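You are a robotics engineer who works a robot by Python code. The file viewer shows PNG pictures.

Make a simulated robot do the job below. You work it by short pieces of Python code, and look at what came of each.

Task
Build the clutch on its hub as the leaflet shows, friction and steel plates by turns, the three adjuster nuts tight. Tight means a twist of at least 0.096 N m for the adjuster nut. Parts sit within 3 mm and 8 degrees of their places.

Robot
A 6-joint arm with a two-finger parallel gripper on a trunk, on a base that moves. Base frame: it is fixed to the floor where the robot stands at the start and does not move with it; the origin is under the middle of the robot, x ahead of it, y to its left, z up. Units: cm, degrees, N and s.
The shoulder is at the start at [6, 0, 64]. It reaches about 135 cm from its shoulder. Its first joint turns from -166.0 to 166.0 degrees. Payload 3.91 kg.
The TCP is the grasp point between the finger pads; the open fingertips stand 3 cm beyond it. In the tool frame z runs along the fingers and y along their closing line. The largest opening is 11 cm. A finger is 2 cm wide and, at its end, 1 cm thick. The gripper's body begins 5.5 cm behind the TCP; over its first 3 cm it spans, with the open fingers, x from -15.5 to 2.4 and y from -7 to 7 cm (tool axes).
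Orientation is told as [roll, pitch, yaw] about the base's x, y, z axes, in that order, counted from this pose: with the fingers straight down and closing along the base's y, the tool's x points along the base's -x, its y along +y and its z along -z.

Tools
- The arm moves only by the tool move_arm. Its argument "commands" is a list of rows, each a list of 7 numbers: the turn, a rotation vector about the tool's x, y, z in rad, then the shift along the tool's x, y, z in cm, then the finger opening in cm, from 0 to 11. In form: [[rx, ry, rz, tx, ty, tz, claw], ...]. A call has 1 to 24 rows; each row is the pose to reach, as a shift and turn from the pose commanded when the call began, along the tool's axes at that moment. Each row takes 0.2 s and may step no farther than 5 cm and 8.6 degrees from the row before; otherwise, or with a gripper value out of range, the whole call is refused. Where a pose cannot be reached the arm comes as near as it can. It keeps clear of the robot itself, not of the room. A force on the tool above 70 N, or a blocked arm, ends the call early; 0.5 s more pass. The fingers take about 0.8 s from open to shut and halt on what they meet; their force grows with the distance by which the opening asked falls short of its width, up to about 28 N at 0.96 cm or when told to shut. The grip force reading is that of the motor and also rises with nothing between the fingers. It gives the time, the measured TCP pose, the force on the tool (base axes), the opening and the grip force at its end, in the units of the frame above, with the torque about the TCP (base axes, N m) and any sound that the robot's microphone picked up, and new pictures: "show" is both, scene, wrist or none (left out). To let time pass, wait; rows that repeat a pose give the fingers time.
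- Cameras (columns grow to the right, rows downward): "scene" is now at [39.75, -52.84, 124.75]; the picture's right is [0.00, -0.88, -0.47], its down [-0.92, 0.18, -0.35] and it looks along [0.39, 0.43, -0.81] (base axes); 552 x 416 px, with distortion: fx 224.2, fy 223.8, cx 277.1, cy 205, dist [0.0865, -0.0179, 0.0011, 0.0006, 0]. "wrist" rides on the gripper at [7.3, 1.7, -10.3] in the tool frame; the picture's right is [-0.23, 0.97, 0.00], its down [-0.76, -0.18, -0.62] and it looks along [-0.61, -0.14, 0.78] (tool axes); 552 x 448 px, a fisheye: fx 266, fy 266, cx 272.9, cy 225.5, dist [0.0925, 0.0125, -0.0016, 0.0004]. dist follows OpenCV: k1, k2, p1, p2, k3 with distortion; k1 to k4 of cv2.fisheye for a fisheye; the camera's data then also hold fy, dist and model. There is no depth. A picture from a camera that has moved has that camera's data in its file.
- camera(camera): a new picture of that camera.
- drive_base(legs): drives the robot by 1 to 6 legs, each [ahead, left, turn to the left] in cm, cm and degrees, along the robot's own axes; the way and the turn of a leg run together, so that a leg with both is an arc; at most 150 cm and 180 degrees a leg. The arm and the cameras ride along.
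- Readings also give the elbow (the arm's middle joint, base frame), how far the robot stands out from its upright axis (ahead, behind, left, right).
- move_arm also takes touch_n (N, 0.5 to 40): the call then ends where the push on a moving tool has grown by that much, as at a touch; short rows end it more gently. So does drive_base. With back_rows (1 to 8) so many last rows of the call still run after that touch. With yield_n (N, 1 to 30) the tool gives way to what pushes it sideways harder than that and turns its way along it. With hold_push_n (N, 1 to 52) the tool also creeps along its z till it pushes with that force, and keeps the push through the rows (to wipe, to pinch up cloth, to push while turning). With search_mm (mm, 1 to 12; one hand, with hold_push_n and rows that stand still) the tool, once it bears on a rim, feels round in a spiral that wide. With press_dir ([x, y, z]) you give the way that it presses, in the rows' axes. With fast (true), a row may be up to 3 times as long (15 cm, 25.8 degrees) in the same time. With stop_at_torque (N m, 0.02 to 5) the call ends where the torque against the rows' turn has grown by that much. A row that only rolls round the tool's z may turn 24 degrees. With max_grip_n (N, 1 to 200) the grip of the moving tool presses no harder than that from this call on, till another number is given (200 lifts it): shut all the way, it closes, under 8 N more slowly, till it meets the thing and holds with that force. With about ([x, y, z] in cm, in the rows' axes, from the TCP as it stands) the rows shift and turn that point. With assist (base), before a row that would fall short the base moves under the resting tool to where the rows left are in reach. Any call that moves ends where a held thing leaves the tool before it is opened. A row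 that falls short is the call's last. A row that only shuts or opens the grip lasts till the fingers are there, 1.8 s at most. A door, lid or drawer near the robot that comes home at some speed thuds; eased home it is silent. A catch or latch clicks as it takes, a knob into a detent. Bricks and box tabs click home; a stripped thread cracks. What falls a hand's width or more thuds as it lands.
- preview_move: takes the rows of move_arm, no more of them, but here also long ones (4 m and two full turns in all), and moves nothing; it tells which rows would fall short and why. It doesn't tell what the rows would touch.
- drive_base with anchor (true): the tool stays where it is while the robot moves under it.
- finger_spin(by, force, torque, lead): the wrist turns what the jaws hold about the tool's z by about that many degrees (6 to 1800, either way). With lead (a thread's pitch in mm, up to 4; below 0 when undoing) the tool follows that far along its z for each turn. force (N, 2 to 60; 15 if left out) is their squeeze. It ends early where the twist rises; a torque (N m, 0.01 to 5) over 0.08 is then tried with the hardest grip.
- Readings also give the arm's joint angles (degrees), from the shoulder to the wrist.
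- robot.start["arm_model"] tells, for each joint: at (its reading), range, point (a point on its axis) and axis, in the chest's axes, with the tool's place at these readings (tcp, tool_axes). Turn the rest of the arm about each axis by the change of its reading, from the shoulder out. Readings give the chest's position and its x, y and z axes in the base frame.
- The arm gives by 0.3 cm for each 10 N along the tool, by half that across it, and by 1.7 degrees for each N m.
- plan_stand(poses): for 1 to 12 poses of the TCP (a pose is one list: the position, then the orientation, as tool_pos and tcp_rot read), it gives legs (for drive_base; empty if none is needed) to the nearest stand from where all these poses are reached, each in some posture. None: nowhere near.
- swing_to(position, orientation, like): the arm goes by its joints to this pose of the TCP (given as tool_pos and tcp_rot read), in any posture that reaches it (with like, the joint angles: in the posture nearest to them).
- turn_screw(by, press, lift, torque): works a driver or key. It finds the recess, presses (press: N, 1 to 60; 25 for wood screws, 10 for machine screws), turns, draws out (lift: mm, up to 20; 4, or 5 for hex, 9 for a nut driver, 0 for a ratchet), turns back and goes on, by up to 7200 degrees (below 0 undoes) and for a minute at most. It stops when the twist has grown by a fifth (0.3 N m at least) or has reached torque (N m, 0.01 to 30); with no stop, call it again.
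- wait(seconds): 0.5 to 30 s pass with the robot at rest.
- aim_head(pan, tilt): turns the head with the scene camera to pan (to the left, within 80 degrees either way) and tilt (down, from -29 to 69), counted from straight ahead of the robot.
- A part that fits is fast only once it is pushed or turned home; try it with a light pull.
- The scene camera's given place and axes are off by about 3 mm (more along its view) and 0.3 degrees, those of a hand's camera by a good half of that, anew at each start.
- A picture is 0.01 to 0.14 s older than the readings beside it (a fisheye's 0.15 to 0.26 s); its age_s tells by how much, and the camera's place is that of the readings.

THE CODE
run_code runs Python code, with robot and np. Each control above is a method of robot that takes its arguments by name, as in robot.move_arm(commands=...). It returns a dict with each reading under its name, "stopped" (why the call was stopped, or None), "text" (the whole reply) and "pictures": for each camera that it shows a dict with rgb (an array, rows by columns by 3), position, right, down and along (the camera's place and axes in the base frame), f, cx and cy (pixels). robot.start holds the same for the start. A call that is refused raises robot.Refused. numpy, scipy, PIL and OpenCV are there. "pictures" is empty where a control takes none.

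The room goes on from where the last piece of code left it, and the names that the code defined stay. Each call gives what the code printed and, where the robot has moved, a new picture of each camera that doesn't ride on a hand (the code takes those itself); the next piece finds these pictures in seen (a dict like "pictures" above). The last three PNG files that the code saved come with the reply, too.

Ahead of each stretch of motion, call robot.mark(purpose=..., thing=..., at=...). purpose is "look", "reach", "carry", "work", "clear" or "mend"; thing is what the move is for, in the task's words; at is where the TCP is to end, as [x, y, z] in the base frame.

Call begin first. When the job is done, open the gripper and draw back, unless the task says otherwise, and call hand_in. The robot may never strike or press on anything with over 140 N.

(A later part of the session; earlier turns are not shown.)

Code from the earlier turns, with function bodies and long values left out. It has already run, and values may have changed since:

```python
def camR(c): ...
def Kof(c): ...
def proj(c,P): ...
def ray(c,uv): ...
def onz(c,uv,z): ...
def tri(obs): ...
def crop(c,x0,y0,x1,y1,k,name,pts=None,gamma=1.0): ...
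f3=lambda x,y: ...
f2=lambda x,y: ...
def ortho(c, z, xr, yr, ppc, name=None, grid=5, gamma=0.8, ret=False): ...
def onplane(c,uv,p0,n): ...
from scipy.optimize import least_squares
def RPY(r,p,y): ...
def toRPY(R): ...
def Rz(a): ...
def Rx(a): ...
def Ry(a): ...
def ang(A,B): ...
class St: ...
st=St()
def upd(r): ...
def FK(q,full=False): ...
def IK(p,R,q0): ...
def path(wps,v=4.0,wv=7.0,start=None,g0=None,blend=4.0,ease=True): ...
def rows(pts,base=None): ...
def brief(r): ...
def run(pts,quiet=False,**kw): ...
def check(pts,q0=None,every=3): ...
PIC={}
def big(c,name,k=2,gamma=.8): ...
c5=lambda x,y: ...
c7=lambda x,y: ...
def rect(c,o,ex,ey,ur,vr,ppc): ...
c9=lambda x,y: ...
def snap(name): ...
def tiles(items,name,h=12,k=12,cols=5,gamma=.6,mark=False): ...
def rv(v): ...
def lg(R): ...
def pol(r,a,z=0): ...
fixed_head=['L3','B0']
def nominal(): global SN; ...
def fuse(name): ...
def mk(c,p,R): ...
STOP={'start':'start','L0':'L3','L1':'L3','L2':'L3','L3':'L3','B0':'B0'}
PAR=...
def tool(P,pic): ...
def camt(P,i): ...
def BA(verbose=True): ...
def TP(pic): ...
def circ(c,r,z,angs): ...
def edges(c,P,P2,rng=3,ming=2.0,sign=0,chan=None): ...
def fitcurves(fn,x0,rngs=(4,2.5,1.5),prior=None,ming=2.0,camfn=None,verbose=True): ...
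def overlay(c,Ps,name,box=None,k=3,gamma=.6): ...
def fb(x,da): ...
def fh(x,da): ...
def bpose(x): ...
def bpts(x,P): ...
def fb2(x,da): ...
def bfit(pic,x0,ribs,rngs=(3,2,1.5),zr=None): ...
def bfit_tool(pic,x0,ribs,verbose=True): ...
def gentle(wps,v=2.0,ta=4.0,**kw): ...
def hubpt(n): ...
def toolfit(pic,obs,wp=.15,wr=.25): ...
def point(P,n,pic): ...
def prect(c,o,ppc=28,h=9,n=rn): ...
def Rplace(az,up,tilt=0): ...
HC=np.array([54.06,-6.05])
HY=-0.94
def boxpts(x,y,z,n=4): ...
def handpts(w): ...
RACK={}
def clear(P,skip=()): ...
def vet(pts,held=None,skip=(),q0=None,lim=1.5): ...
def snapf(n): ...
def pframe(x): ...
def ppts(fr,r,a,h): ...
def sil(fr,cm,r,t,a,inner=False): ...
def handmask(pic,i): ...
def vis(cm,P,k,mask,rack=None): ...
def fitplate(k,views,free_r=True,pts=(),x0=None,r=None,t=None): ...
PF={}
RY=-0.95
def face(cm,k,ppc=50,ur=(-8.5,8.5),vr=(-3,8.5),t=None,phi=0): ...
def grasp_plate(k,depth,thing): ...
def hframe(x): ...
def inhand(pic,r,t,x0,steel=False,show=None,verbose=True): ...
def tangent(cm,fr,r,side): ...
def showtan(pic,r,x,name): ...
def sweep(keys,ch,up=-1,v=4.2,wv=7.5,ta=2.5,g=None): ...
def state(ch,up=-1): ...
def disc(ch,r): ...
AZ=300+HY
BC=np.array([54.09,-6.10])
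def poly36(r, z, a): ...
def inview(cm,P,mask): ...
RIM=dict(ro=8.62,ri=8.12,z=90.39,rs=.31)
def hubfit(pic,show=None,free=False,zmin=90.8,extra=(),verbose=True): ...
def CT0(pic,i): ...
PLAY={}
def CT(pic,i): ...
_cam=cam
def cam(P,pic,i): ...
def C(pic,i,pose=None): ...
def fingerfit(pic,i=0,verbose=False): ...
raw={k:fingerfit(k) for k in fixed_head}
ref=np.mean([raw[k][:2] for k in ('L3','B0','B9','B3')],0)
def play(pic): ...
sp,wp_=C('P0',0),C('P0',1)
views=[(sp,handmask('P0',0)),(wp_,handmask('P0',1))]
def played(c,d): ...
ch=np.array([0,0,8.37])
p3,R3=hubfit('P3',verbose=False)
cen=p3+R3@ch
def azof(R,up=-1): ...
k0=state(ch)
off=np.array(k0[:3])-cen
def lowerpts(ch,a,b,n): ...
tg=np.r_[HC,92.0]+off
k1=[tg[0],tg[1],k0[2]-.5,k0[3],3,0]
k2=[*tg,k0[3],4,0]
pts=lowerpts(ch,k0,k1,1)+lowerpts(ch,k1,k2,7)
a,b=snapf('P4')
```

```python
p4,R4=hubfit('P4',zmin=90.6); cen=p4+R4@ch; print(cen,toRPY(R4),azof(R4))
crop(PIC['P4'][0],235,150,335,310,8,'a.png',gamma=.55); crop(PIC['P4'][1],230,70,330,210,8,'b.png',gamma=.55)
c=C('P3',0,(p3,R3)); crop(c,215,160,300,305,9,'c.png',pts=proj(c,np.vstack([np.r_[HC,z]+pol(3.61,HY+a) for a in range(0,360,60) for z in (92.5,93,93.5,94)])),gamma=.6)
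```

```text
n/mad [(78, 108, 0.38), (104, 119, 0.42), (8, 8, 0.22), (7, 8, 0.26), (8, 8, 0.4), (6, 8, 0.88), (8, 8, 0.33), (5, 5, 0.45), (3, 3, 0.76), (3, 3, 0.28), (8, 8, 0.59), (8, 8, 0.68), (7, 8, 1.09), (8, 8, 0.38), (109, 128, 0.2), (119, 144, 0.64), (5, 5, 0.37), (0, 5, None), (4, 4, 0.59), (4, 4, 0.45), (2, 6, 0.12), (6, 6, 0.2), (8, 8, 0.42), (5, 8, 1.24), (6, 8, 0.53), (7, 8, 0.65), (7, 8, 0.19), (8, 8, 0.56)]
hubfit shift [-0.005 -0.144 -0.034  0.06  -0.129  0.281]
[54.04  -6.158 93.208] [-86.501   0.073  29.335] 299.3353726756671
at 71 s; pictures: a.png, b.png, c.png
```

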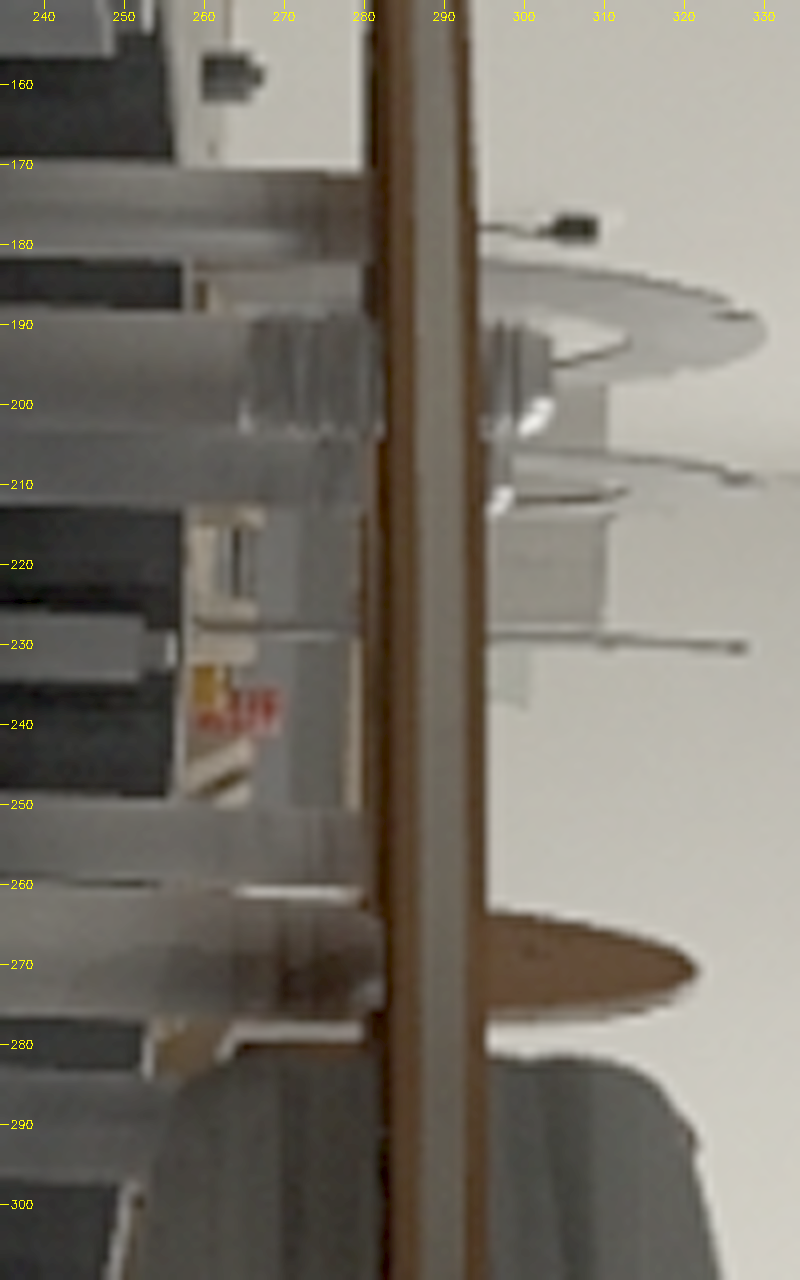

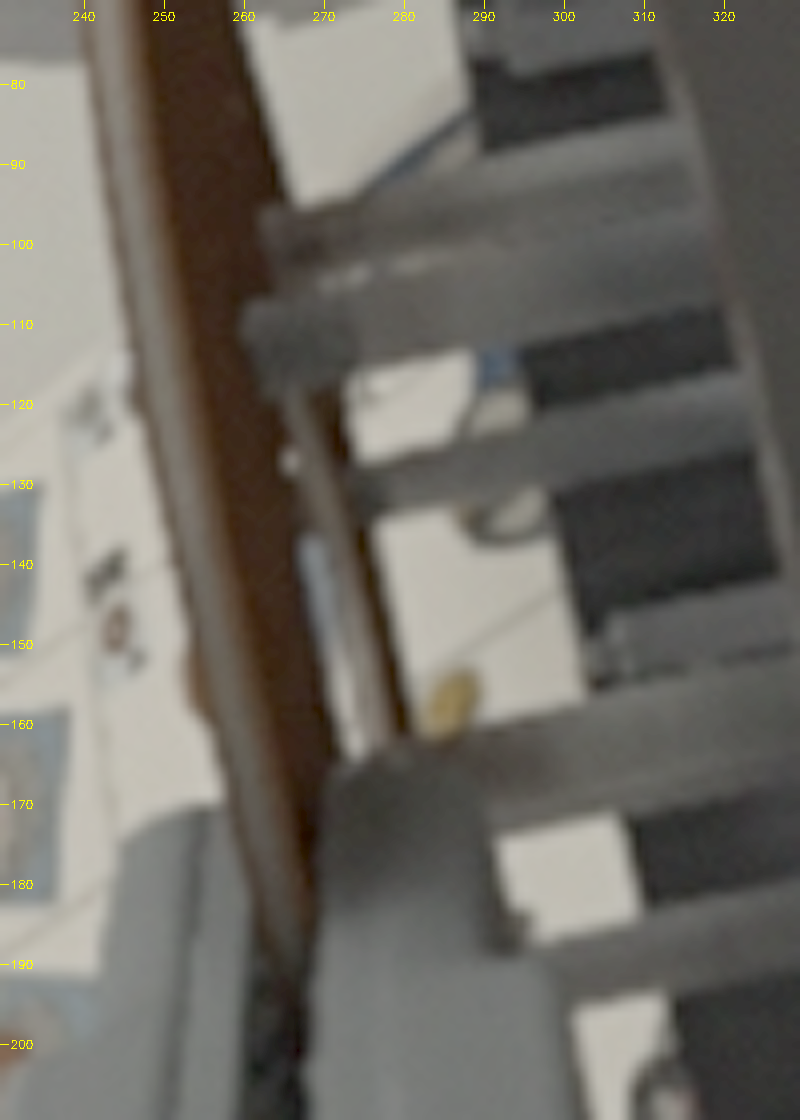

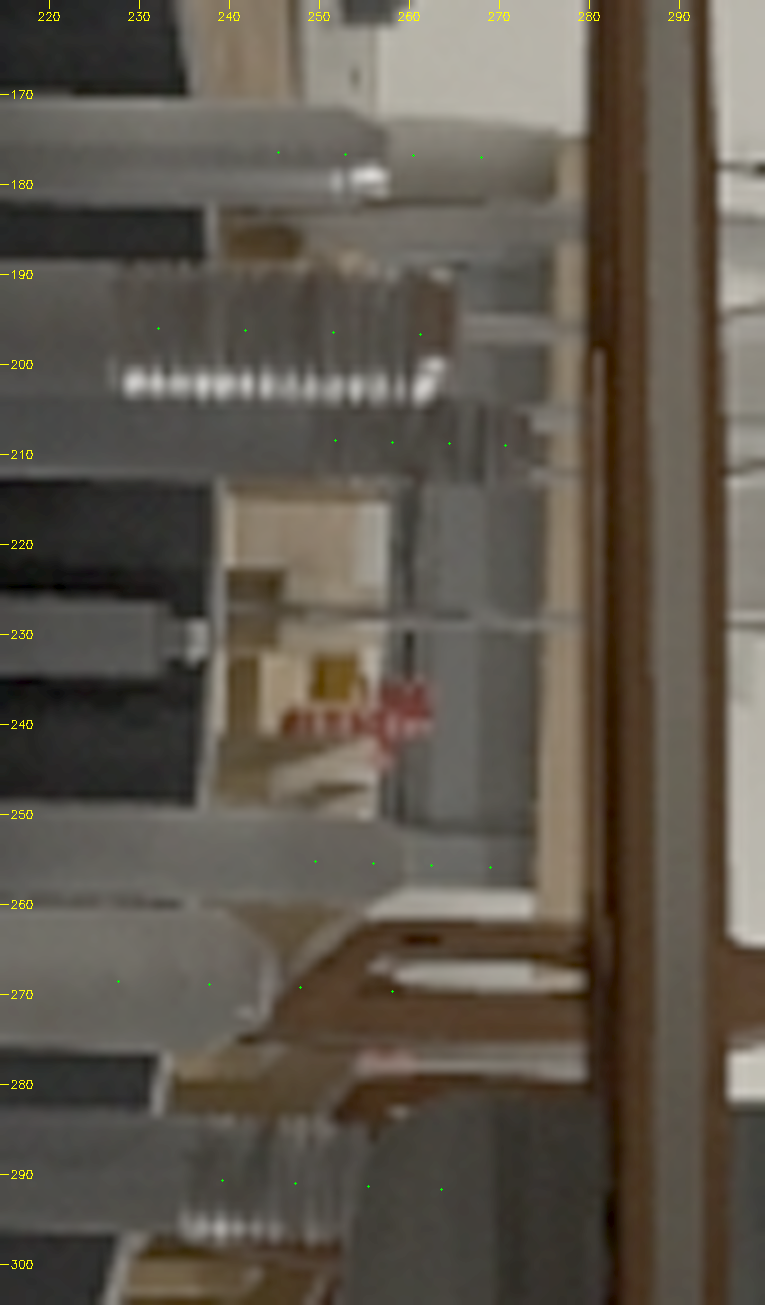

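```python
k0=state(ch); d=np.r_[HC,92.0]-cen; k1=list(k0); k1[0]+=d[0]; k1[1]+=d[1]; k1[3]-=.15; k2=list(k1); k2[2]+=d[2]; k2[4]=4
pts=lowerpts(ch,k0,k1,1)+lowerpts(ch,k1,k2,4)
r=run(pts,touch_n=6)
a,b=snapf('P5'); p5,R5=hubfit('P5',zmin=90.6,verbose=False); cen=p5+R5@ch; print(cen,toRPY(R5),azof(R5)); big(b,'b.png',2,.7)
```

```text
t 72.7 pos [49.94, 1.29, 92.75] rot [-85.9, -0.2, 29.0] F [0.8, -2.4, -2.3] T [0.0, -0.02, 0.01] w 0.28 ff 27.5 q [-29.4, -12.2, 0.0, 138.3, -86.6, 87.9, 36.4] stop None
   > joints allow a turn about the tool's z of: [130.0, -200.0]
   cmd-meas [ 0.05   0.094 -0.145] [-0.184  0.127 -0.05 ]
[54.075 -6.044 92.276] [-86.142   0.044  28.931] 298.9312418404895
at 73 s; pictures: scene, b.png
```

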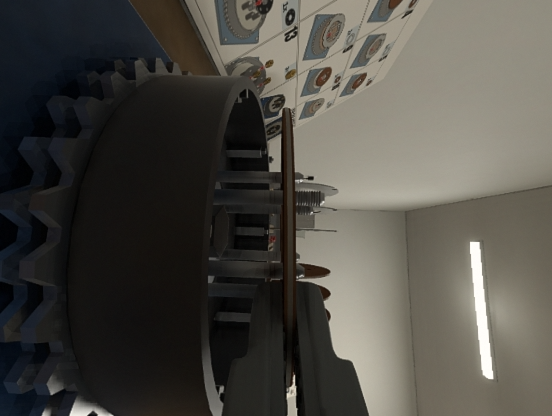

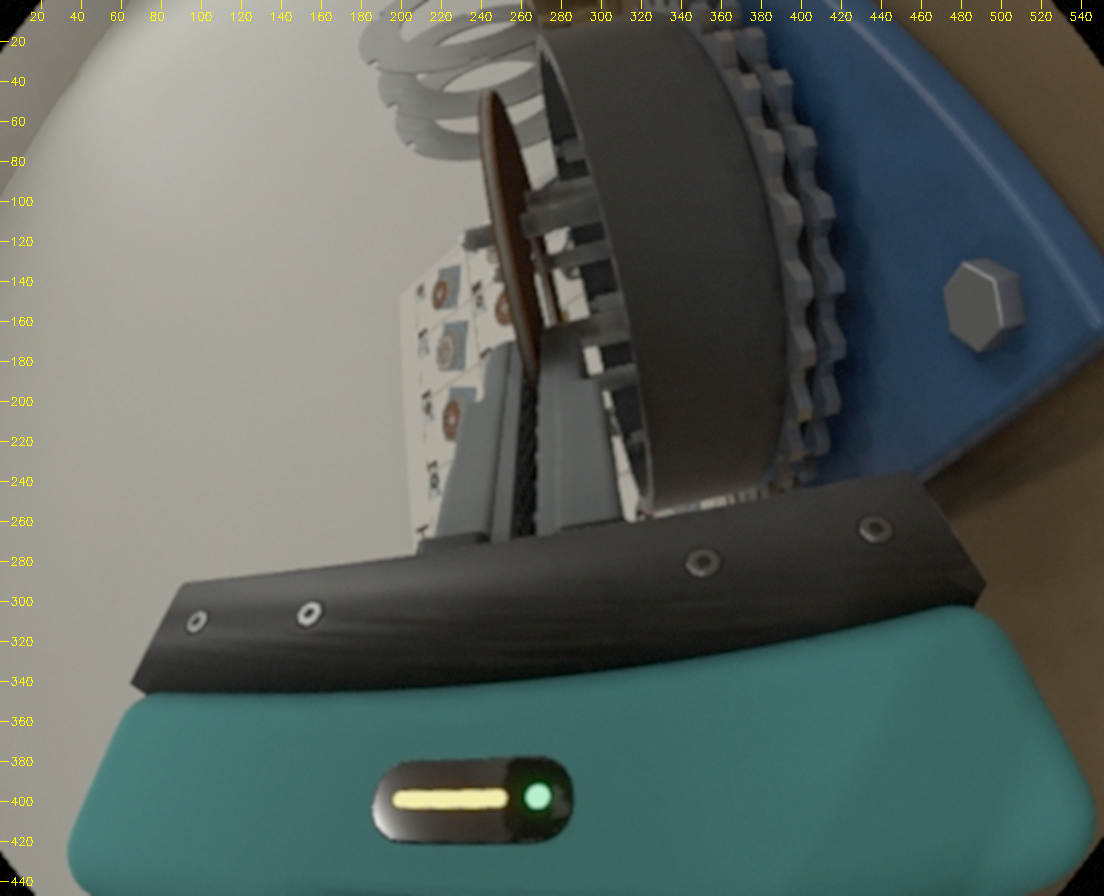

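```python
p,R=st.cmd; z=R[:,2]
R2=Rplace(AZ,-1,20)
robot.mark(purpose='clear',thing='friction plate 1',at=(p-2.8*z+[0,0,4]).tolist())
pts=[(p,R,.8)]+path([(p-2.6*z,R,.8,1.6),(p-2.8*z+[0,0,4.5],R2,1.7,3)],g0=.8,blend=.6)
vet(pts,lim=.3)
r=run(pts+[pts[-1]])
a,b=snapf('P6'); big(a,'a.png',2,.6); big(b,'b.png',2,.7)
```

```text
rows 7 q lo [-33. -17. 131. -87.  84.  23.] hi [-29. -12. 138. -71.  90.  36.] max step 5.8
t 75.0 pos [48.63, 3.9, 97.45] rot [-69.9, 0.0, 29.0] F [0.4, -0.3, 0.1] T [-0.01, -0.01, 0.01] w 1.74 ff 0.0 q [-32.0, -17.2, 0.0, 130.4, -70.4, 84.7, 23.0] stop None
   > joints allow a turn about the tool's z of: [150.0, -190.0]
   cmd-meas [ 0.008 -0.072 -0.15 ] [-0.087 -0.049  0.06 ]
at 75 s; pictures: scene, a.png, b.png
```

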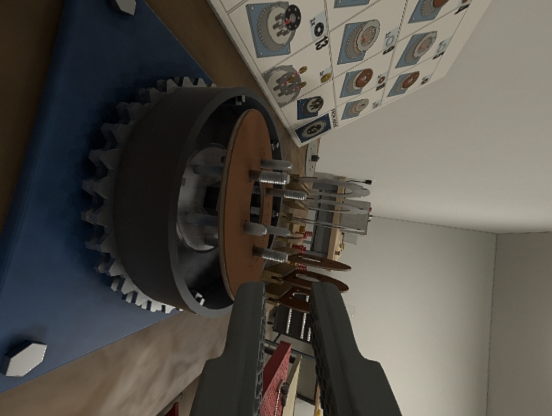

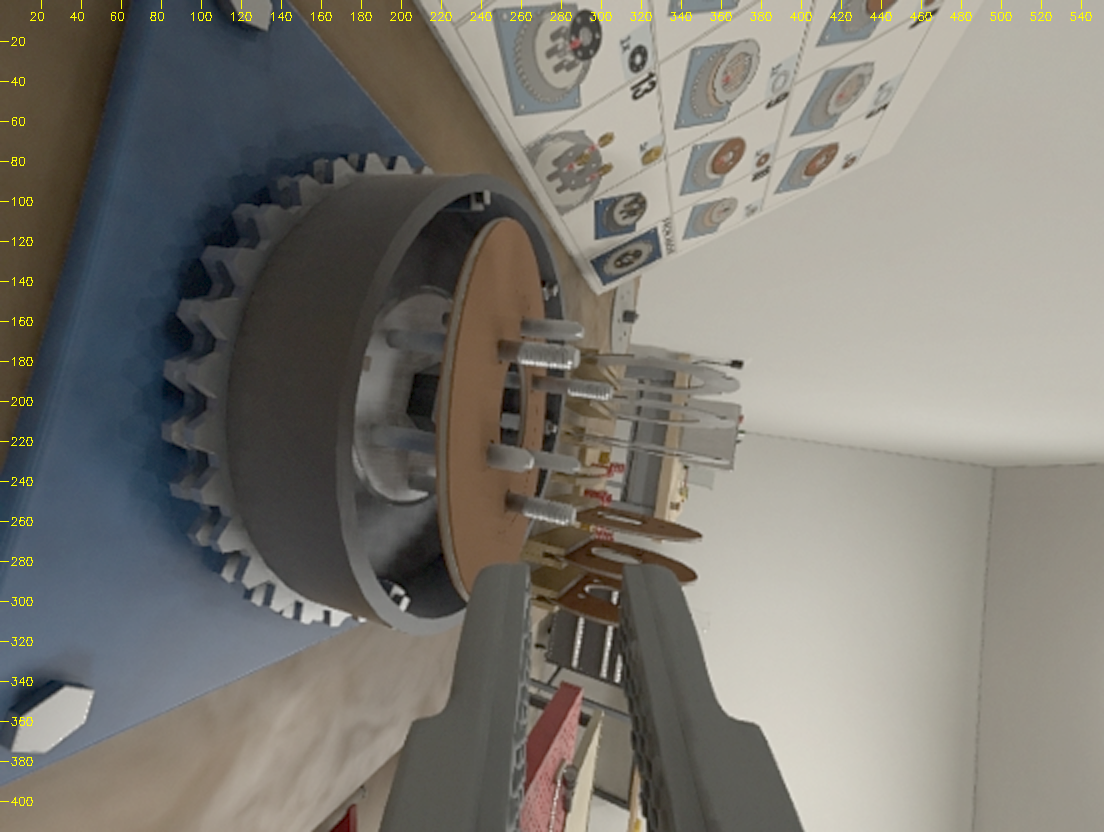

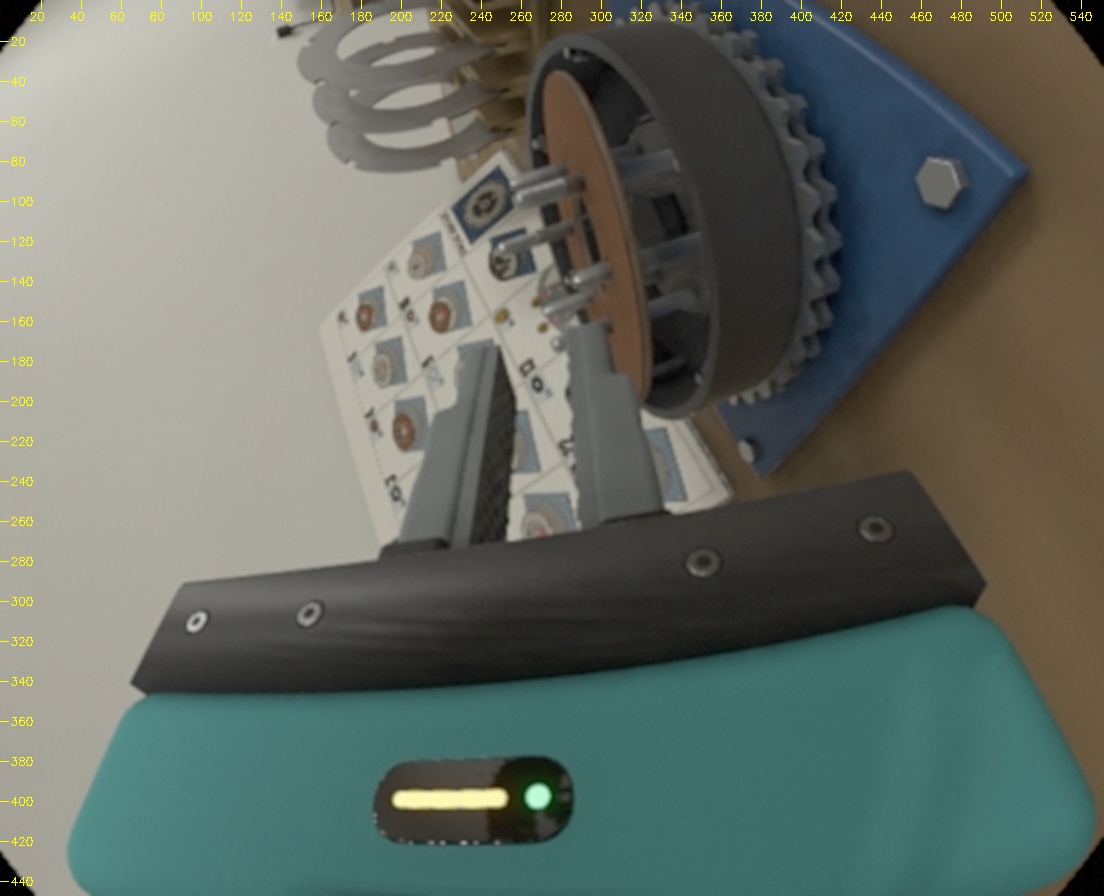

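```python
p6,R6=hubfit('P6',verbose=False); cs=[C('P6',i,(p6,R6)) for i in (0,1)]; ms=[handmask('P6',i) for i in (0,1)]
def flatfit(cs,ms,x0,r,h,AA=np.arange(0,360,4.),show=None,pw=.1):
    P=lambda x,da:np.array(x[:3])+circ((0,0),r,h,AA+da)@rv([x[3],x[4],0]).T
    sel=[inview(c,P(x0,0),m) for c,m in zip(cs,ms)]
    fn=lambda x,da:[(c,P(x,da)[s]) for c,s in zip(cs,sel)]
    x=fitcurves(fn,x0,(7,4,2.5,1.5),prior=lambda x:(np.array(x[:2])-HC)/pw)
    if show: overlay(cs[0],[fn(x,0)[0][1]],*show)
    return x
obs=[(0,f2(447,400)),(0,f2(500,219)),(0,f2(543,400)),(0,f2(462,590)),(0,f2(470,252)),(1,f2(560,72)),(1,f2(625,240)),(1,f2(648,380)),(1,f2(545,130))]
def f(x):
    n=rv([x[1],x[2],0])[:,2]; c0=np.r_[HC,x[0]]+.18*n
    return [np.min(np.linalg.norm(proj(cs[i],c0+circ((0,0),7.21,0,np.arange(0,360,.25))@rv([x[1],x[2],0]).T)-uv,axis=1)) for i,uv in obs]
o=least_squares(f,[91.5,6,3.5],diff_step=.01); print(o.x,o.fun)
x=flatfit(cs,ms,[*HC,*o.x],7.21,.18,show=('a.png',(160,80,310,320),5)); print(x,'tilt',np.hypot(x[3],x[4]),'high side az',np.degrees(np.arctan2(x[3],-x[4])))
xw=x
```

```text
[90.706  9.957  5.806] [1.651 0.168 0.655 0.832 1.31  0.495 2.067 0.605 1.957]
n/mad [(64, 72, 0.13), (50, 66, 0.17)]
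[54.036 -6.018 90.938 10.07   5.467] tilt 11.458641198345061 high side az 118.49906285136616
at 75 s; pictures: a.png
```

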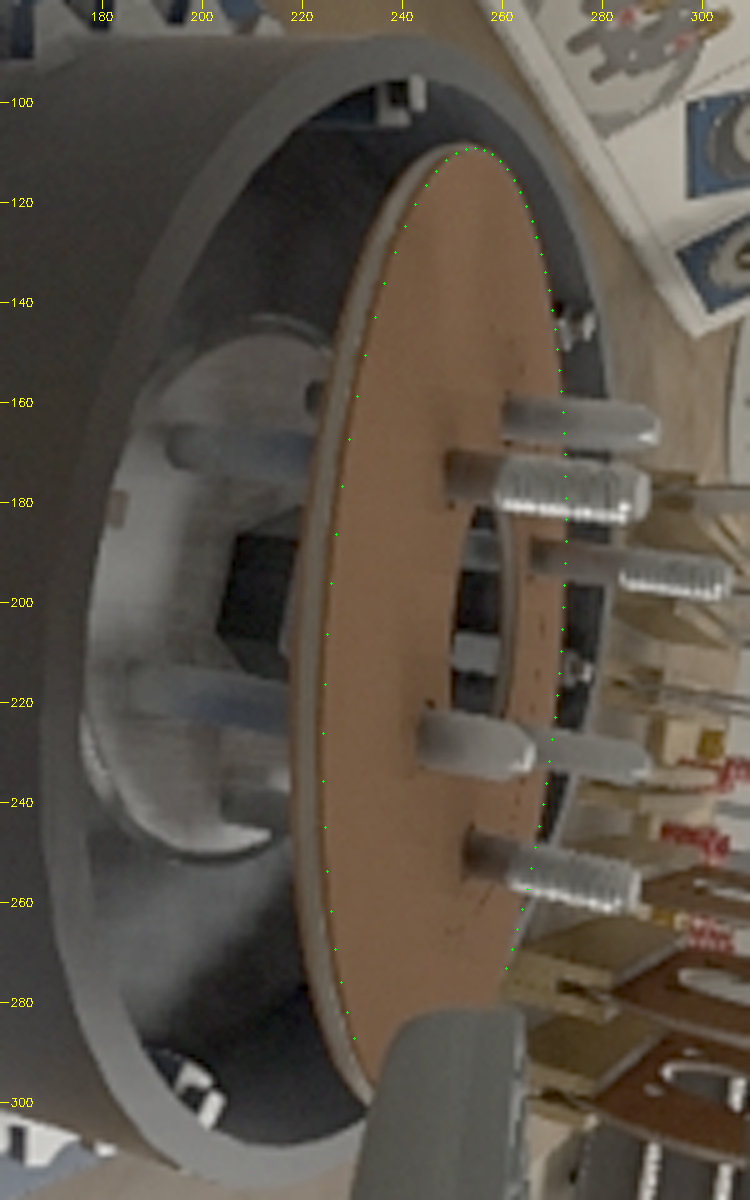

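```python
def tipkey(r,z,tilt,w,az=None):
    az=AZ if az is None else az; R=Rplace(az,-1,tilt); return (np.r_[HC,z]-pol(r,az)-R@np.array([0,w/2+.95,2.9]),R,w)
robot.mark(purpose='mend',thing='friction plate 1',at=tipkey(6.3,91.2,32,1.0)[0].tolist())
pts=path([tipkey(6.3,93.0,32,1.0)],v=3); vet(pts,lim=.5); r=run(pts)
pts=path([tipkey(6.3,91.2,32,1.0)],v=.6,ease=False); vet(pts,lim=.5); r=run(pts,touch_n=10)
a,b=snapf('P7'); big(b,'b.png',2,.7)
```

```text
rows 4 q lo [-32. -18. 129. -70.  75.  15.] hi [-24. -17. 130. -61.  85.  23.] max step 3.8
t 76.6 pos [50.28, 1.05, 95.99] rot [-58.0, 0.0, 29.0] F [-0.3, -0.3, -0.8] T [0.04, -0.03, -0.01] w 1.03 ff 0.1 q [-24.3, -17.8, 0.0, 128.4, -60.8, 75.4, 15.5] stop None
   > joints allow a turn about the tool's z of: [150.0, -180.0]
   cmd-meas [-0.101 -0.115 -0.224] [0.   0.   0.06]
rows 3 q lo [-24. -18. 128. -61.  74.  16.] hi [-24. -17. 130. -61.  75.  17.] max step 0.9
t 77.9 pos [50.27, 0.89, 94.12] rot [-58.0, 0.0, 29.0] F [-0.2, 0.1, -0.1] T [0.01, 0.0, 0.01] w 1.03 ff 0.0 q [-24.3, -17.3, 0.0, 130.0, -61.4, 74.3, 17.5] stop None
   > joints allow a turn about the tool's z of: [150.0, -190.0]
   cmd-meas [-0.091  0.045 -0.154] [0.   0.   0.06]
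at 78 s; pictures: scene, b.png
```

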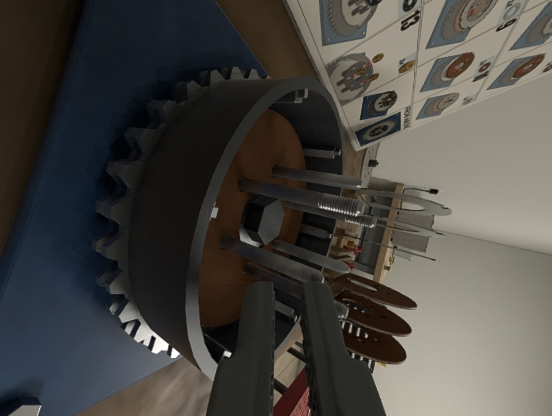

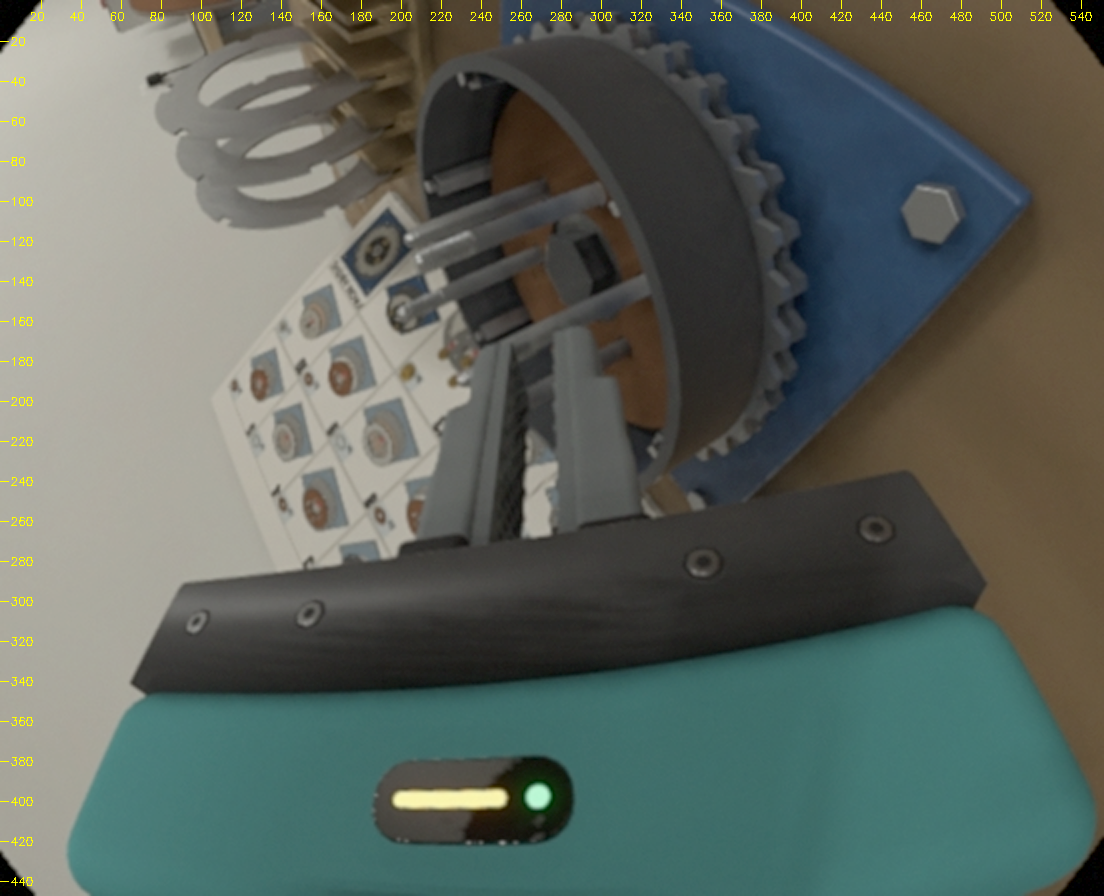

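```python
p7,R7=hubfit('P7',verbose=False); cs=[C('P7',i,(p7,R7)) for i in (0,1)]; ms=[handmask('P7',i) for i in (0,1)]
def seen_in_basket(cm,P,m):
    o=cm['position']; t=(90.4-o[2])/(P[:,2]-o[2]); X=o+(P-o)*t[:,None]; return inview(cm,P,m)&(np.linalg.norm(X[:,:2]-BC,axis=1)<7.8)
def stackfit(pic,r,z,pose=None,show=None,r2=None,notch=False):
    pose=pose or hubfit(pic,verbose=False); cs=[C(pic,i,pose) for i in (0,1)]; ms=[handmask(pic,i) for i in (0,1)]; AA=np.arange(0,360,3.)
    rs=[r]+([r2] if r2 else [])
    P=lambda x,da,r:np.array(x[:3])+circ((0,0),r,0,AA+da)@rv([x[3],x[4],0]).T; x0=[*HC,z,0,0]
    sel=[[seen_in_basket(c,P(x0,0,q),m) for q in rs] for c,m in zip(cs,ms)]
    fn=lambda x,da:[(c,P(x,da,q)[s]) for c,ss in zip(cs,sel) for q,s in zip(rs,ss) if s.sum()]
    x=fitcurves(fn,x0,(4,2.5,1.5),prior=lambda x:np.r_[(np.array(x[:2])-HC)/.05,x[3:]/1.])
    if show: overlay(cs[0],[a[1] for a in fn(x,0) if a[0] is cs[0]],*show)
    print('top face',x); return x
stackfit('P7',7.21,87.35,(p7,R7),('a.png',(180,80,370,340),4))
for k in RACK: RACK[k].update(c=np.array([40.1+3.505*k,-32.83-.056*k,92.17 if k<4 else 92.83]),r=7.27 if k<4 else 7.96)
AG=360+RY; RG=Rplace(AG,-1,90); print(toRPY(RG))
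Z0=np.zeros(3)
def to_rack(k,depth):
    v=RACK[k]; gp=v['c']+[0,0,v['r']-depth+3]; s=state(Z0)
    keys=[s,(s[0]-.3,s[1]+.5,s[2]+4,s[3]+2,s[4]+10,1.7),((s[0]+gp[0])/2,-12,105,335,75,1.7),(gp[0],gp[1]+5,107,AG,90,1.7),(gp[0],gp[1],105.6,AG,90,1.7),(*gp,AG,90,1.7,1.6)]
    return sweep(keys,Z0,v=4.5,wv=8.1,ta=2.3),gp
pts,gp=to_rack(4,1.7); vet(pts,lim=1.0); print(np.array([p[0] for p in pts]).round(1).tolist())
```

```text
n/mad [(39, 57, 0.3), (25, 41, 0.36)]
top face [53.943 -5.991 87.478  0.436 -0.141]
[ 0.    0.   89.05]
14 [ 54.1 -33.1 104.3] ['fing-pl4 0.9'] 
15 [ 54.1 -33.1 102.6] ['fing-pl4 0.7'] 
16 [ 54.1 -33.1 102.1] ['fing-pl4 0.7'] 
rows 17 q lo [ -24.  -21.   93.  -61.   66. -124.] hi [ 35.  -1. 130.   1.  89.  18.] max step 14.8
[[50.1, 1.1, 94.6], [49.9, 1.4, 96.6], [49.9, 1.3, 98.8], [50.1, 0.2, 100.5], [50.4, -1.7, 101.7], [50.9, -4.1, 102.8], [51.3, -6.7, 103.6], [51.8, -9.5, 104.4], [52.2, -12.5, 105.1], [52.7, -15.6, 105.7], [53.3, -19.0, 106.3], [53.8, -23.0, 106.7], [54.1, -27.2, 107.0], [54.1, -31.4, 106.5], [54.1, -33.1, 104.3], [54.1, -33.1, 102.6], [54.1, -33.1, 102.1]]
at 78 s; pictures: a.png
```

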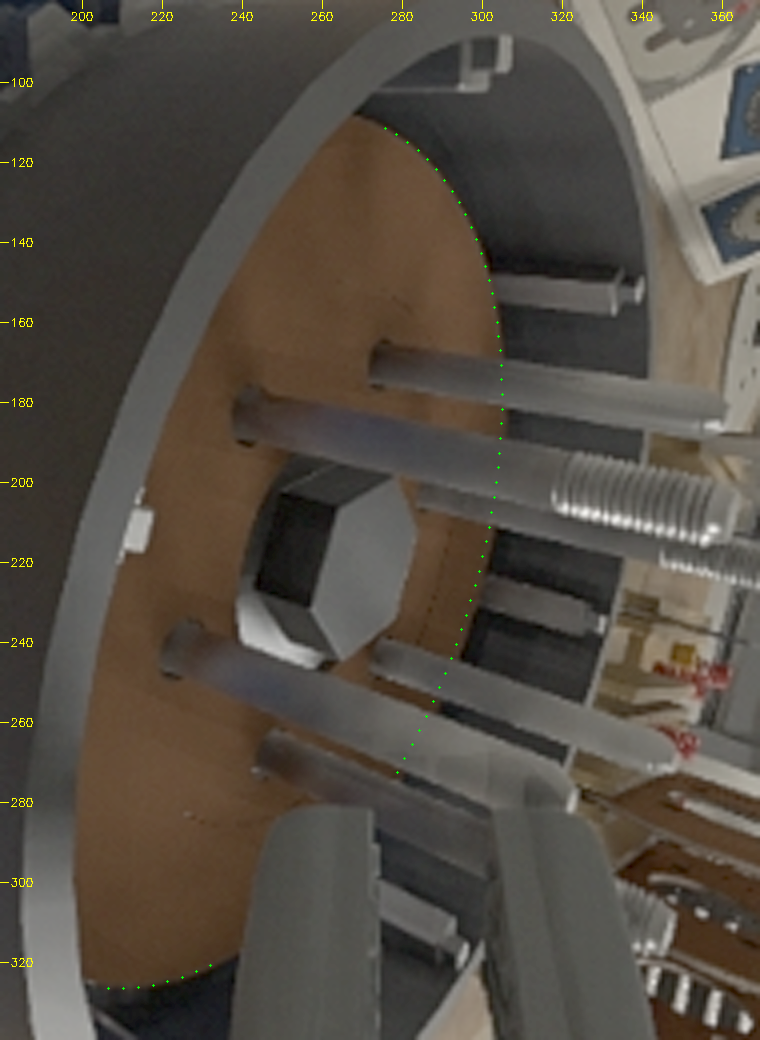

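```python
robot.mark(purpose='reach',thing='steel plate 1',at=gp.tolist())
r=run(pts); snapf('Q0')
r=run([(gp,RG,0)]); a,b=snapf('Q1'); big(b,'b.png',2,.7); big(a,'a.png',2,.7)
```

```text
t 82.2 pos [53.99, -33.24, 102.22] rot [0.1, -0.5, 89.0] F [0.0, 0.1, 0.6] T [0.02, 0.01, -0.01] w 1.73 ff 0.1 q [34.8, -1.4, 0.0, 96.7, 0.3, 84.8, -123.8] stop None
   > joints allow a turn about the tool's z of: [290.0, -40.0]
   cmd-meas [ 0.13   0.186 -0.13 ] [-0.502 -0.091  0.05 ]
t 82.8 pos [54.13, -33.0, 102.2] rot [0.1, -0.5, 89.0] F [1.2, 0.4, 0.6] T [-0.05, -0.11, -0.01] w 0.17 ff 28.0 q [34.7, -1.4, 0.0, 96.8, 0.3, 84.8, -123.7] stop None
   > mean force: [0.34, -0.25, 0.37]
   > joints allow a turn about the tool's z of: [290.0, -40.0]
   cmd-meas [-0.01  -0.054 -0.11 ] [-0.502 -0.091  0.05 ]
at 83 s; pictures: scene, b.png, a.png
```

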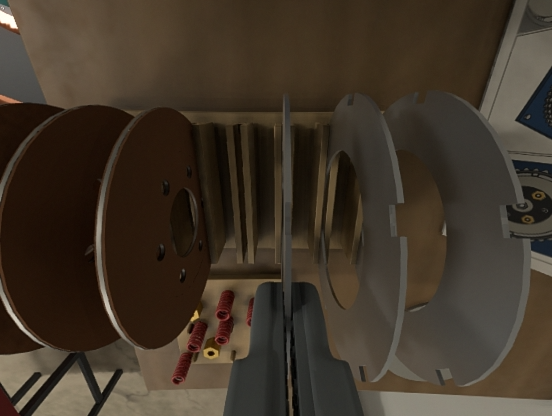

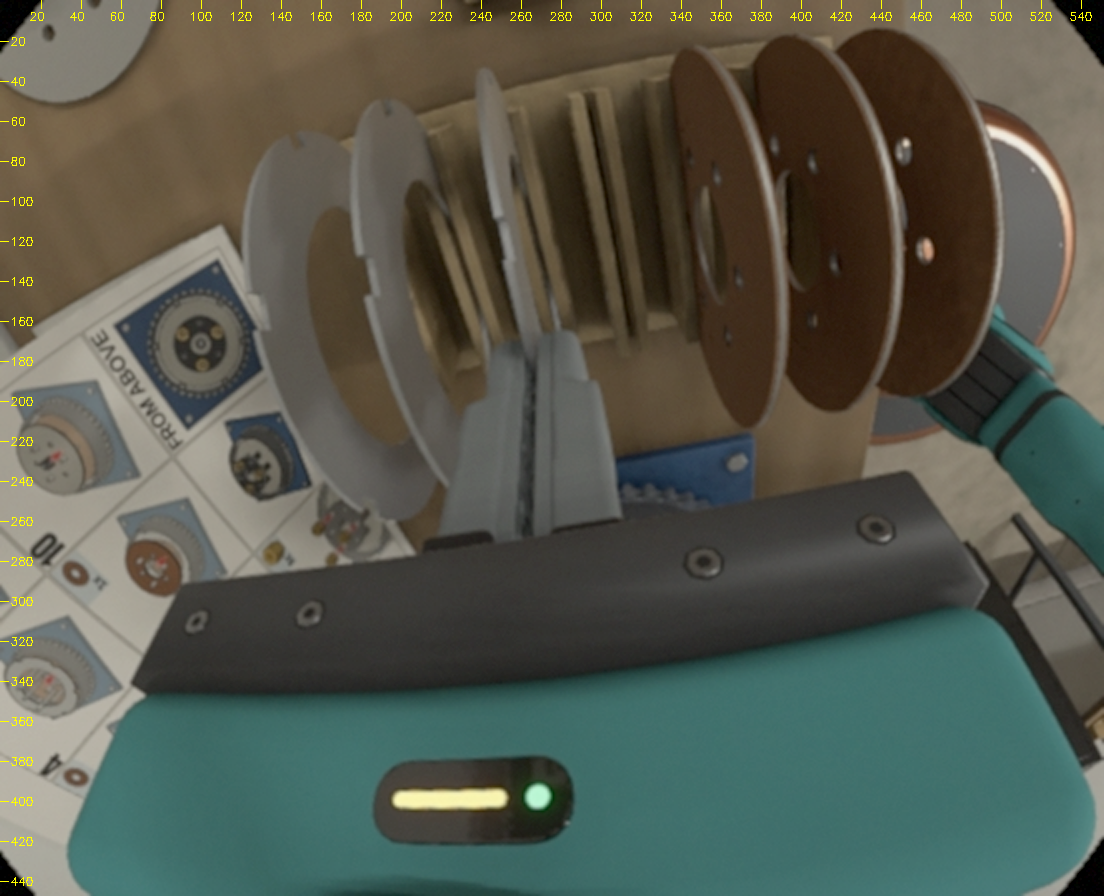

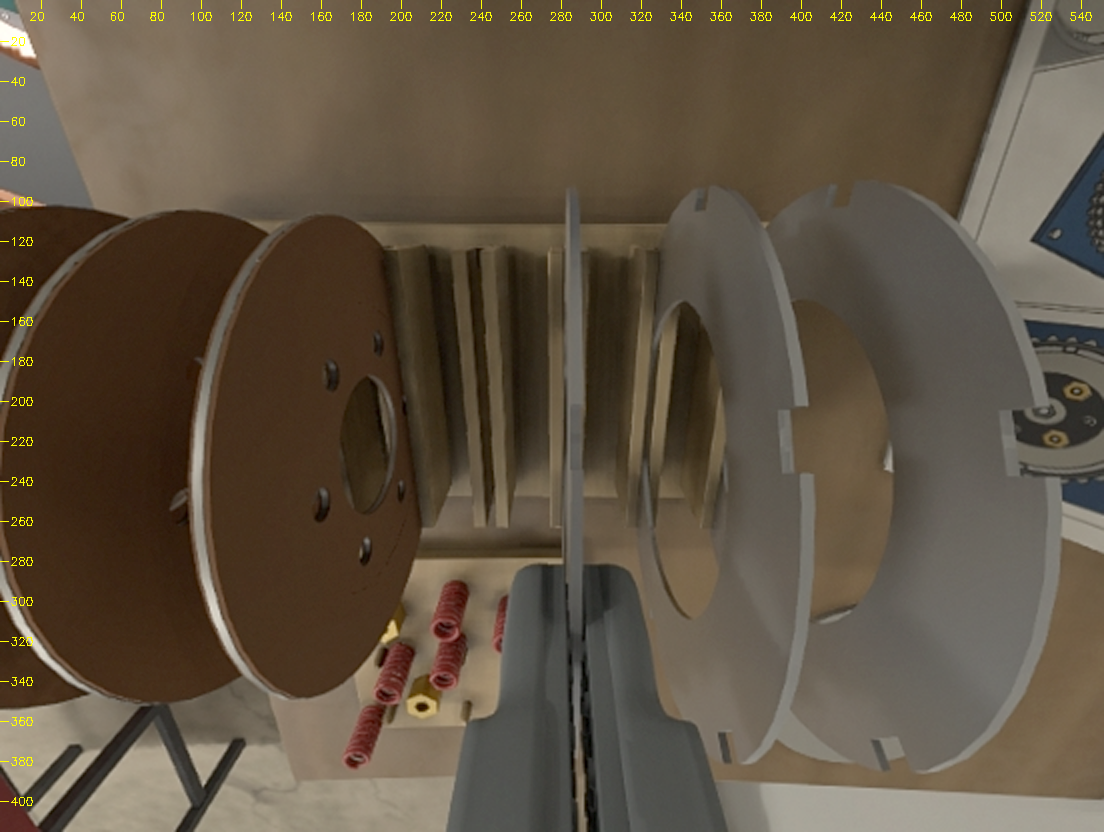

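```python
def steel_outline(fr,cm,r,t,nw,nb,da=0):
    """silhouette arcs and notch sides"""
    L=(cm['position']-fr[0])@fr[1]; s=np.sign(L[2]); out=[]
    for a in (-90,-30,30,90):
        e=np.array([np.cos(np.radians(a)),np.sin(np.radians(a))]); f=np.array([-e[1],e[0]])
        for sg in(1,-1):
            rr=np.linspace(nb+.15,r-.12,4)+da*.1; q=rr[:,None]*e+sg*nw/2*f
            facing=((L[:2]-q[0])@(-sg*f))>0
            out.append(fr[0]+np.c_[q,np.full(4,(-s if facing else s)*t/2)]@fr[1].T)
    return out
sq,wq=C('Q1',0),C('Q1',1); views=[(sq,handmask('Q1',0)),(wq,handmask('Q1',1))]
for k in (5,6):
    x,_,_=fitplate(k,views,t=.22); AA=np.arange(-120,121,2.); AA=AA[np.abs((AA%60)-30)>6]; fr=pframe(x)
    sel=[vis(cm,sil(fr,cm,x[6],.22,AA),k,m) for cm,m in views]; sn=[[vis(cm,P,k,m).all() for P in steel_outline(fr,cm,x[6],.22,1.0,7.4)] for cm,m in views]
    def fn(x,da):
        fr=pframe(x); o=[(cm,sil(fr,cm,x[6],.22,AA[s]+da)) for (cm,m),s in zip(views,sel)]
        return o+[(cm,P) for (cm,m),ok in zip(views,sn) for P,g in zip(steel_outline(fr,cm,x[6],.22,x[7],7.4,da),ok) if g]
    x=fitcurves(fn,np.r_[x[:5],0,x[6],1.0],(3,2,1.5),ming=1.5); print(k,x)
p,R=fuse('Q1'); c4=np.array([54.12,-33.05,92.83]); print('in hand',R.T@(c4-p),'play',play('Q1'))
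def steelmarks(pic,x,r=7.96,nw=1.0):
    fr=hframe(x); it=showtan(pic,r,x,''); 
    for i,a in((0,30),(1,-30)):
        cm=CT(pic,i)
        for sg in(1,-1): it.append((cm,proj(cm,ppts(fr,r,a+sg*np.degrees(np.arcsin(nw/2/r)),0))[0]))
    print([u.round(1).tolist() for c,u in it]); return it
xq=np.r_[R.T@(c4-p),0,0,0]; xq[1]=0
tiles(steelmarks('Q1',xq),'a.png',h=10,k=12,cols=6)
```

```text
n/mad [(36, 39, 0.12), (35, 35, 0.25)]
n/mad [(54, 59, 0.13), (52, 53, 0.23), (4, 4, 0.03), (0, 4, None), (4, 4, 0.11), (4, 4, 0.21), (4, 4, 1.21), (4, 4, 0.72), (4, 4, 0.23), (4, 4, 0.41), (4, 4, 1.23), (4, 4, 0.11)]
5 [ 57.585 -33.019  92.797  -0.571  -0.169   0.067   7.961   1.111]
n/mad [(39, 41, 0.25), (45, 50, 0.34)]
n/mad [(61, 63, 0.18), (63, 73, 0.4), (4, 4, 0.04), (4, 4, 0.42), (4, 4, 0.03), (4, 4, 0.3), (4, 4, 0.76), (4, 4, 0.34), (0, 4, None), (1, 4, 1.19), (4, 4, 0.19), (4, 4, 0.12), (3, 4, 0.74), (4, 4, 0.14)]
6 [ 61.058 -33.084  92.828  -0.698  -0.219  -0.119   7.964   1.085]
in hand [ 0.11  -0.114  9.344] play [-0.006 -0.021]
[array([286.251,  94.836]), array([241.223,  31.936])]
[[286.3, 94.8], [241.2, 31.9], [290.4, 207.2], [290.6, 237.9], [251.4, 125.7], [247.4, 105.6]]
at 83 s; pictures: a.png
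```

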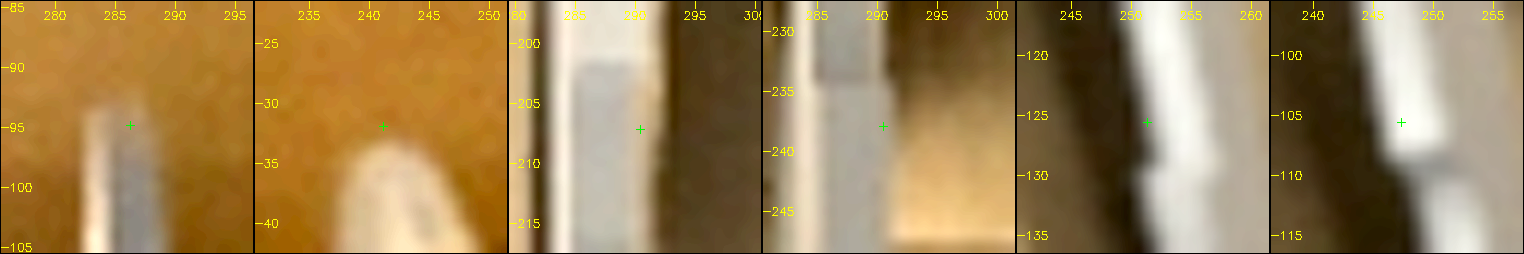

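```python
def steelsolve(pic,rowsobs,r=7.96,x0=(0,9.3,0)):
    cs=[CT(pic,0),CT(pic,1)]
    def f(y):
        fr=hframe([y[0],0,y[1],0,0,y[2]]); o=[proj(cs[0],tangent(cs[0],fr,r,1))[0,1],proj(cs[1],tangent(cs[1],fr,r,-1))[0,1]]
        for i,a in((0,30),(1,-30)):
            o+=sorted(proj(cs[i],ppts(fr,r,a+sg*np.degrees(np.arcsin(y[3]/2/r)),0))[0,1] for sg in(1,-1))
        e=(np.array(o)-np.array(rowsobs,float))/[.6,.6,.4,.4,.6,.6]; return np.r_[e[np.isfinite(e)],(y[3]-1.08)/.03]
    o=least_squares(f,[*x0,1.08]); print('cx,cz,phi,nw',o.x,'res',o.fun,'sd',np.sqrt(np.diag(np.linalg.inv(o.jac.T@o.jac)))); return o.x
y=steelsolve('Q1',[92.3,33.0,201.7,234.3,109.2,129.7])
p,R=fuse('Q1'); print('tool y-rot from vertical',np.degrees(np.arcsin(R[2,0])))
ch=np.array([y[0],0,y[1]]); r4=RACK.pop(4)
def from_rack(ch,zc,tilt,dz=0,az=None):
    s=state(ch); az=AZ if az is None else az; a0=s[3] if s[3]>180 else s[3]+360; s[3]=a0; hx,hy=HC
    keys=[s,(s[0],s[1]+.2,s[2]+4.5,a0,90,0,1.5),(s[0],s[1]+7,s[2]+9.5,a0,89,0),((s[0]+hx)/2,-16,104,a0-20,66,0),(hx,hy-1.2,100,az+6,tilt+16,0),(hx,hy,zc,az,tilt,0,1.3)]
    return sweep(keys,ch,v=4.5,wv=8.1,ta=2.3)
pts=from_rack(ch,93.4,14); vet(pts,disc(ch,7.96)[:24],lim=1.2,skip=('rack',))
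```

```text
cx,cz,phi,nw [0.011 9.306 0.571 1.057] res [ 0.447  0.718 -0.063  0.047 -0.672  0.608 -0.766] sd [0.022 0.031 0.182 0.015]
tool y-rot from vertical -0.4075013075546525
18 [49.7  1.8 95.7] ['held-basket 1.1'] 
rows 19 q lo [ -29.  -26.   90.  -77.   62. -124.] hi [ 35.  -1. 134.   3.  93.  28.] max step 16.8
at 83 s; pictures: none, as the robot has not moved
```

```python
BC=PAR['hb'][:2].copy(); BY=PAR['hb'][2]; phi=.47
pts=from_rack(ch,93.3,14,az=300+BY+phi)
robot.mark(purpose='carry',thing='steel plate 1',at=pts[-1][0].tolist())
r=run(pts+[pts[-1]]*2)
a,b=snapf('Q2'); big(a,'a.png',3,.6); big(b,'b.png',2,.7)
pq,Rq=hubfit('Q2'); print(pq+Rq@ch,toRPY(Rq),azof(Rq))
tiles(steelmarks('Q2',[ch[0],0,ch[2],0,0,phi],nw=1.06),'c.png',h=10,k=12,cols=6)
```

```text
t 88.0 pos [49.7, 1.74, 95.58] rot [-75.8, -0.2, 29.0] F [-0.4, 0.5, -2.1] T [0.15, 0.06, 0.03] w 0.17 ff 27.6 q [-29.3, -15.8, 0.0, 133.7, -77.4, 83.5, 27.4] stop None
   > mean force: [0.12, -0.09, -1.96]
   > joints allow a turn about the tool's z of: [140.0, -200.0]
   cmd-meas [-0.061  0.083 -0.029] [-0.272  0.077  0.383]
n/mad [(99, 133, 0.25), (123, 134, 0.24), (8, 8, 0.17), (8, 8, 0.37), (8, 8, 0.15), (8, 8, 0.23), (8, 8, 0.4), (8, 8, 0.06), (8, 8, 0.36), (4, 4, 0.04), (8, 8, 0.3), (5, 8, 0.22), (8, 8, 1.26), (8, 8, 0.28), (126, 144, 0.3), (114, 144, 0.4), (4, 4, 0.7), (0, 4, None), (6, 6, 0.86), (6, 7, 1.2), (8, 8, 0.1), (8, 8, 0.47), (8, 8, 0.71), (4, 8, 0.22), (5, 8, 0.33), (8, 8, 0.29), (7, 8, 0.68), (8, 8, 0.81)]
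hubfit shift [-0.01  -0.088  0.057  0.145 -0.135  0.084]
[54.095 -6.176 93.377] [-75.72   -0.313  29.156] 299.15574729882997
[array([286.371,  92.248]), array([241.627,  33.431])]
[[286.4, 92.2], [241.6, 33.4], [290.6, 201.7], [290.7, 234.4], [252.3, 129.8], [248.0, 108.5]]
at 88 s; pictures: scene, a.png, b.png, c.png
```

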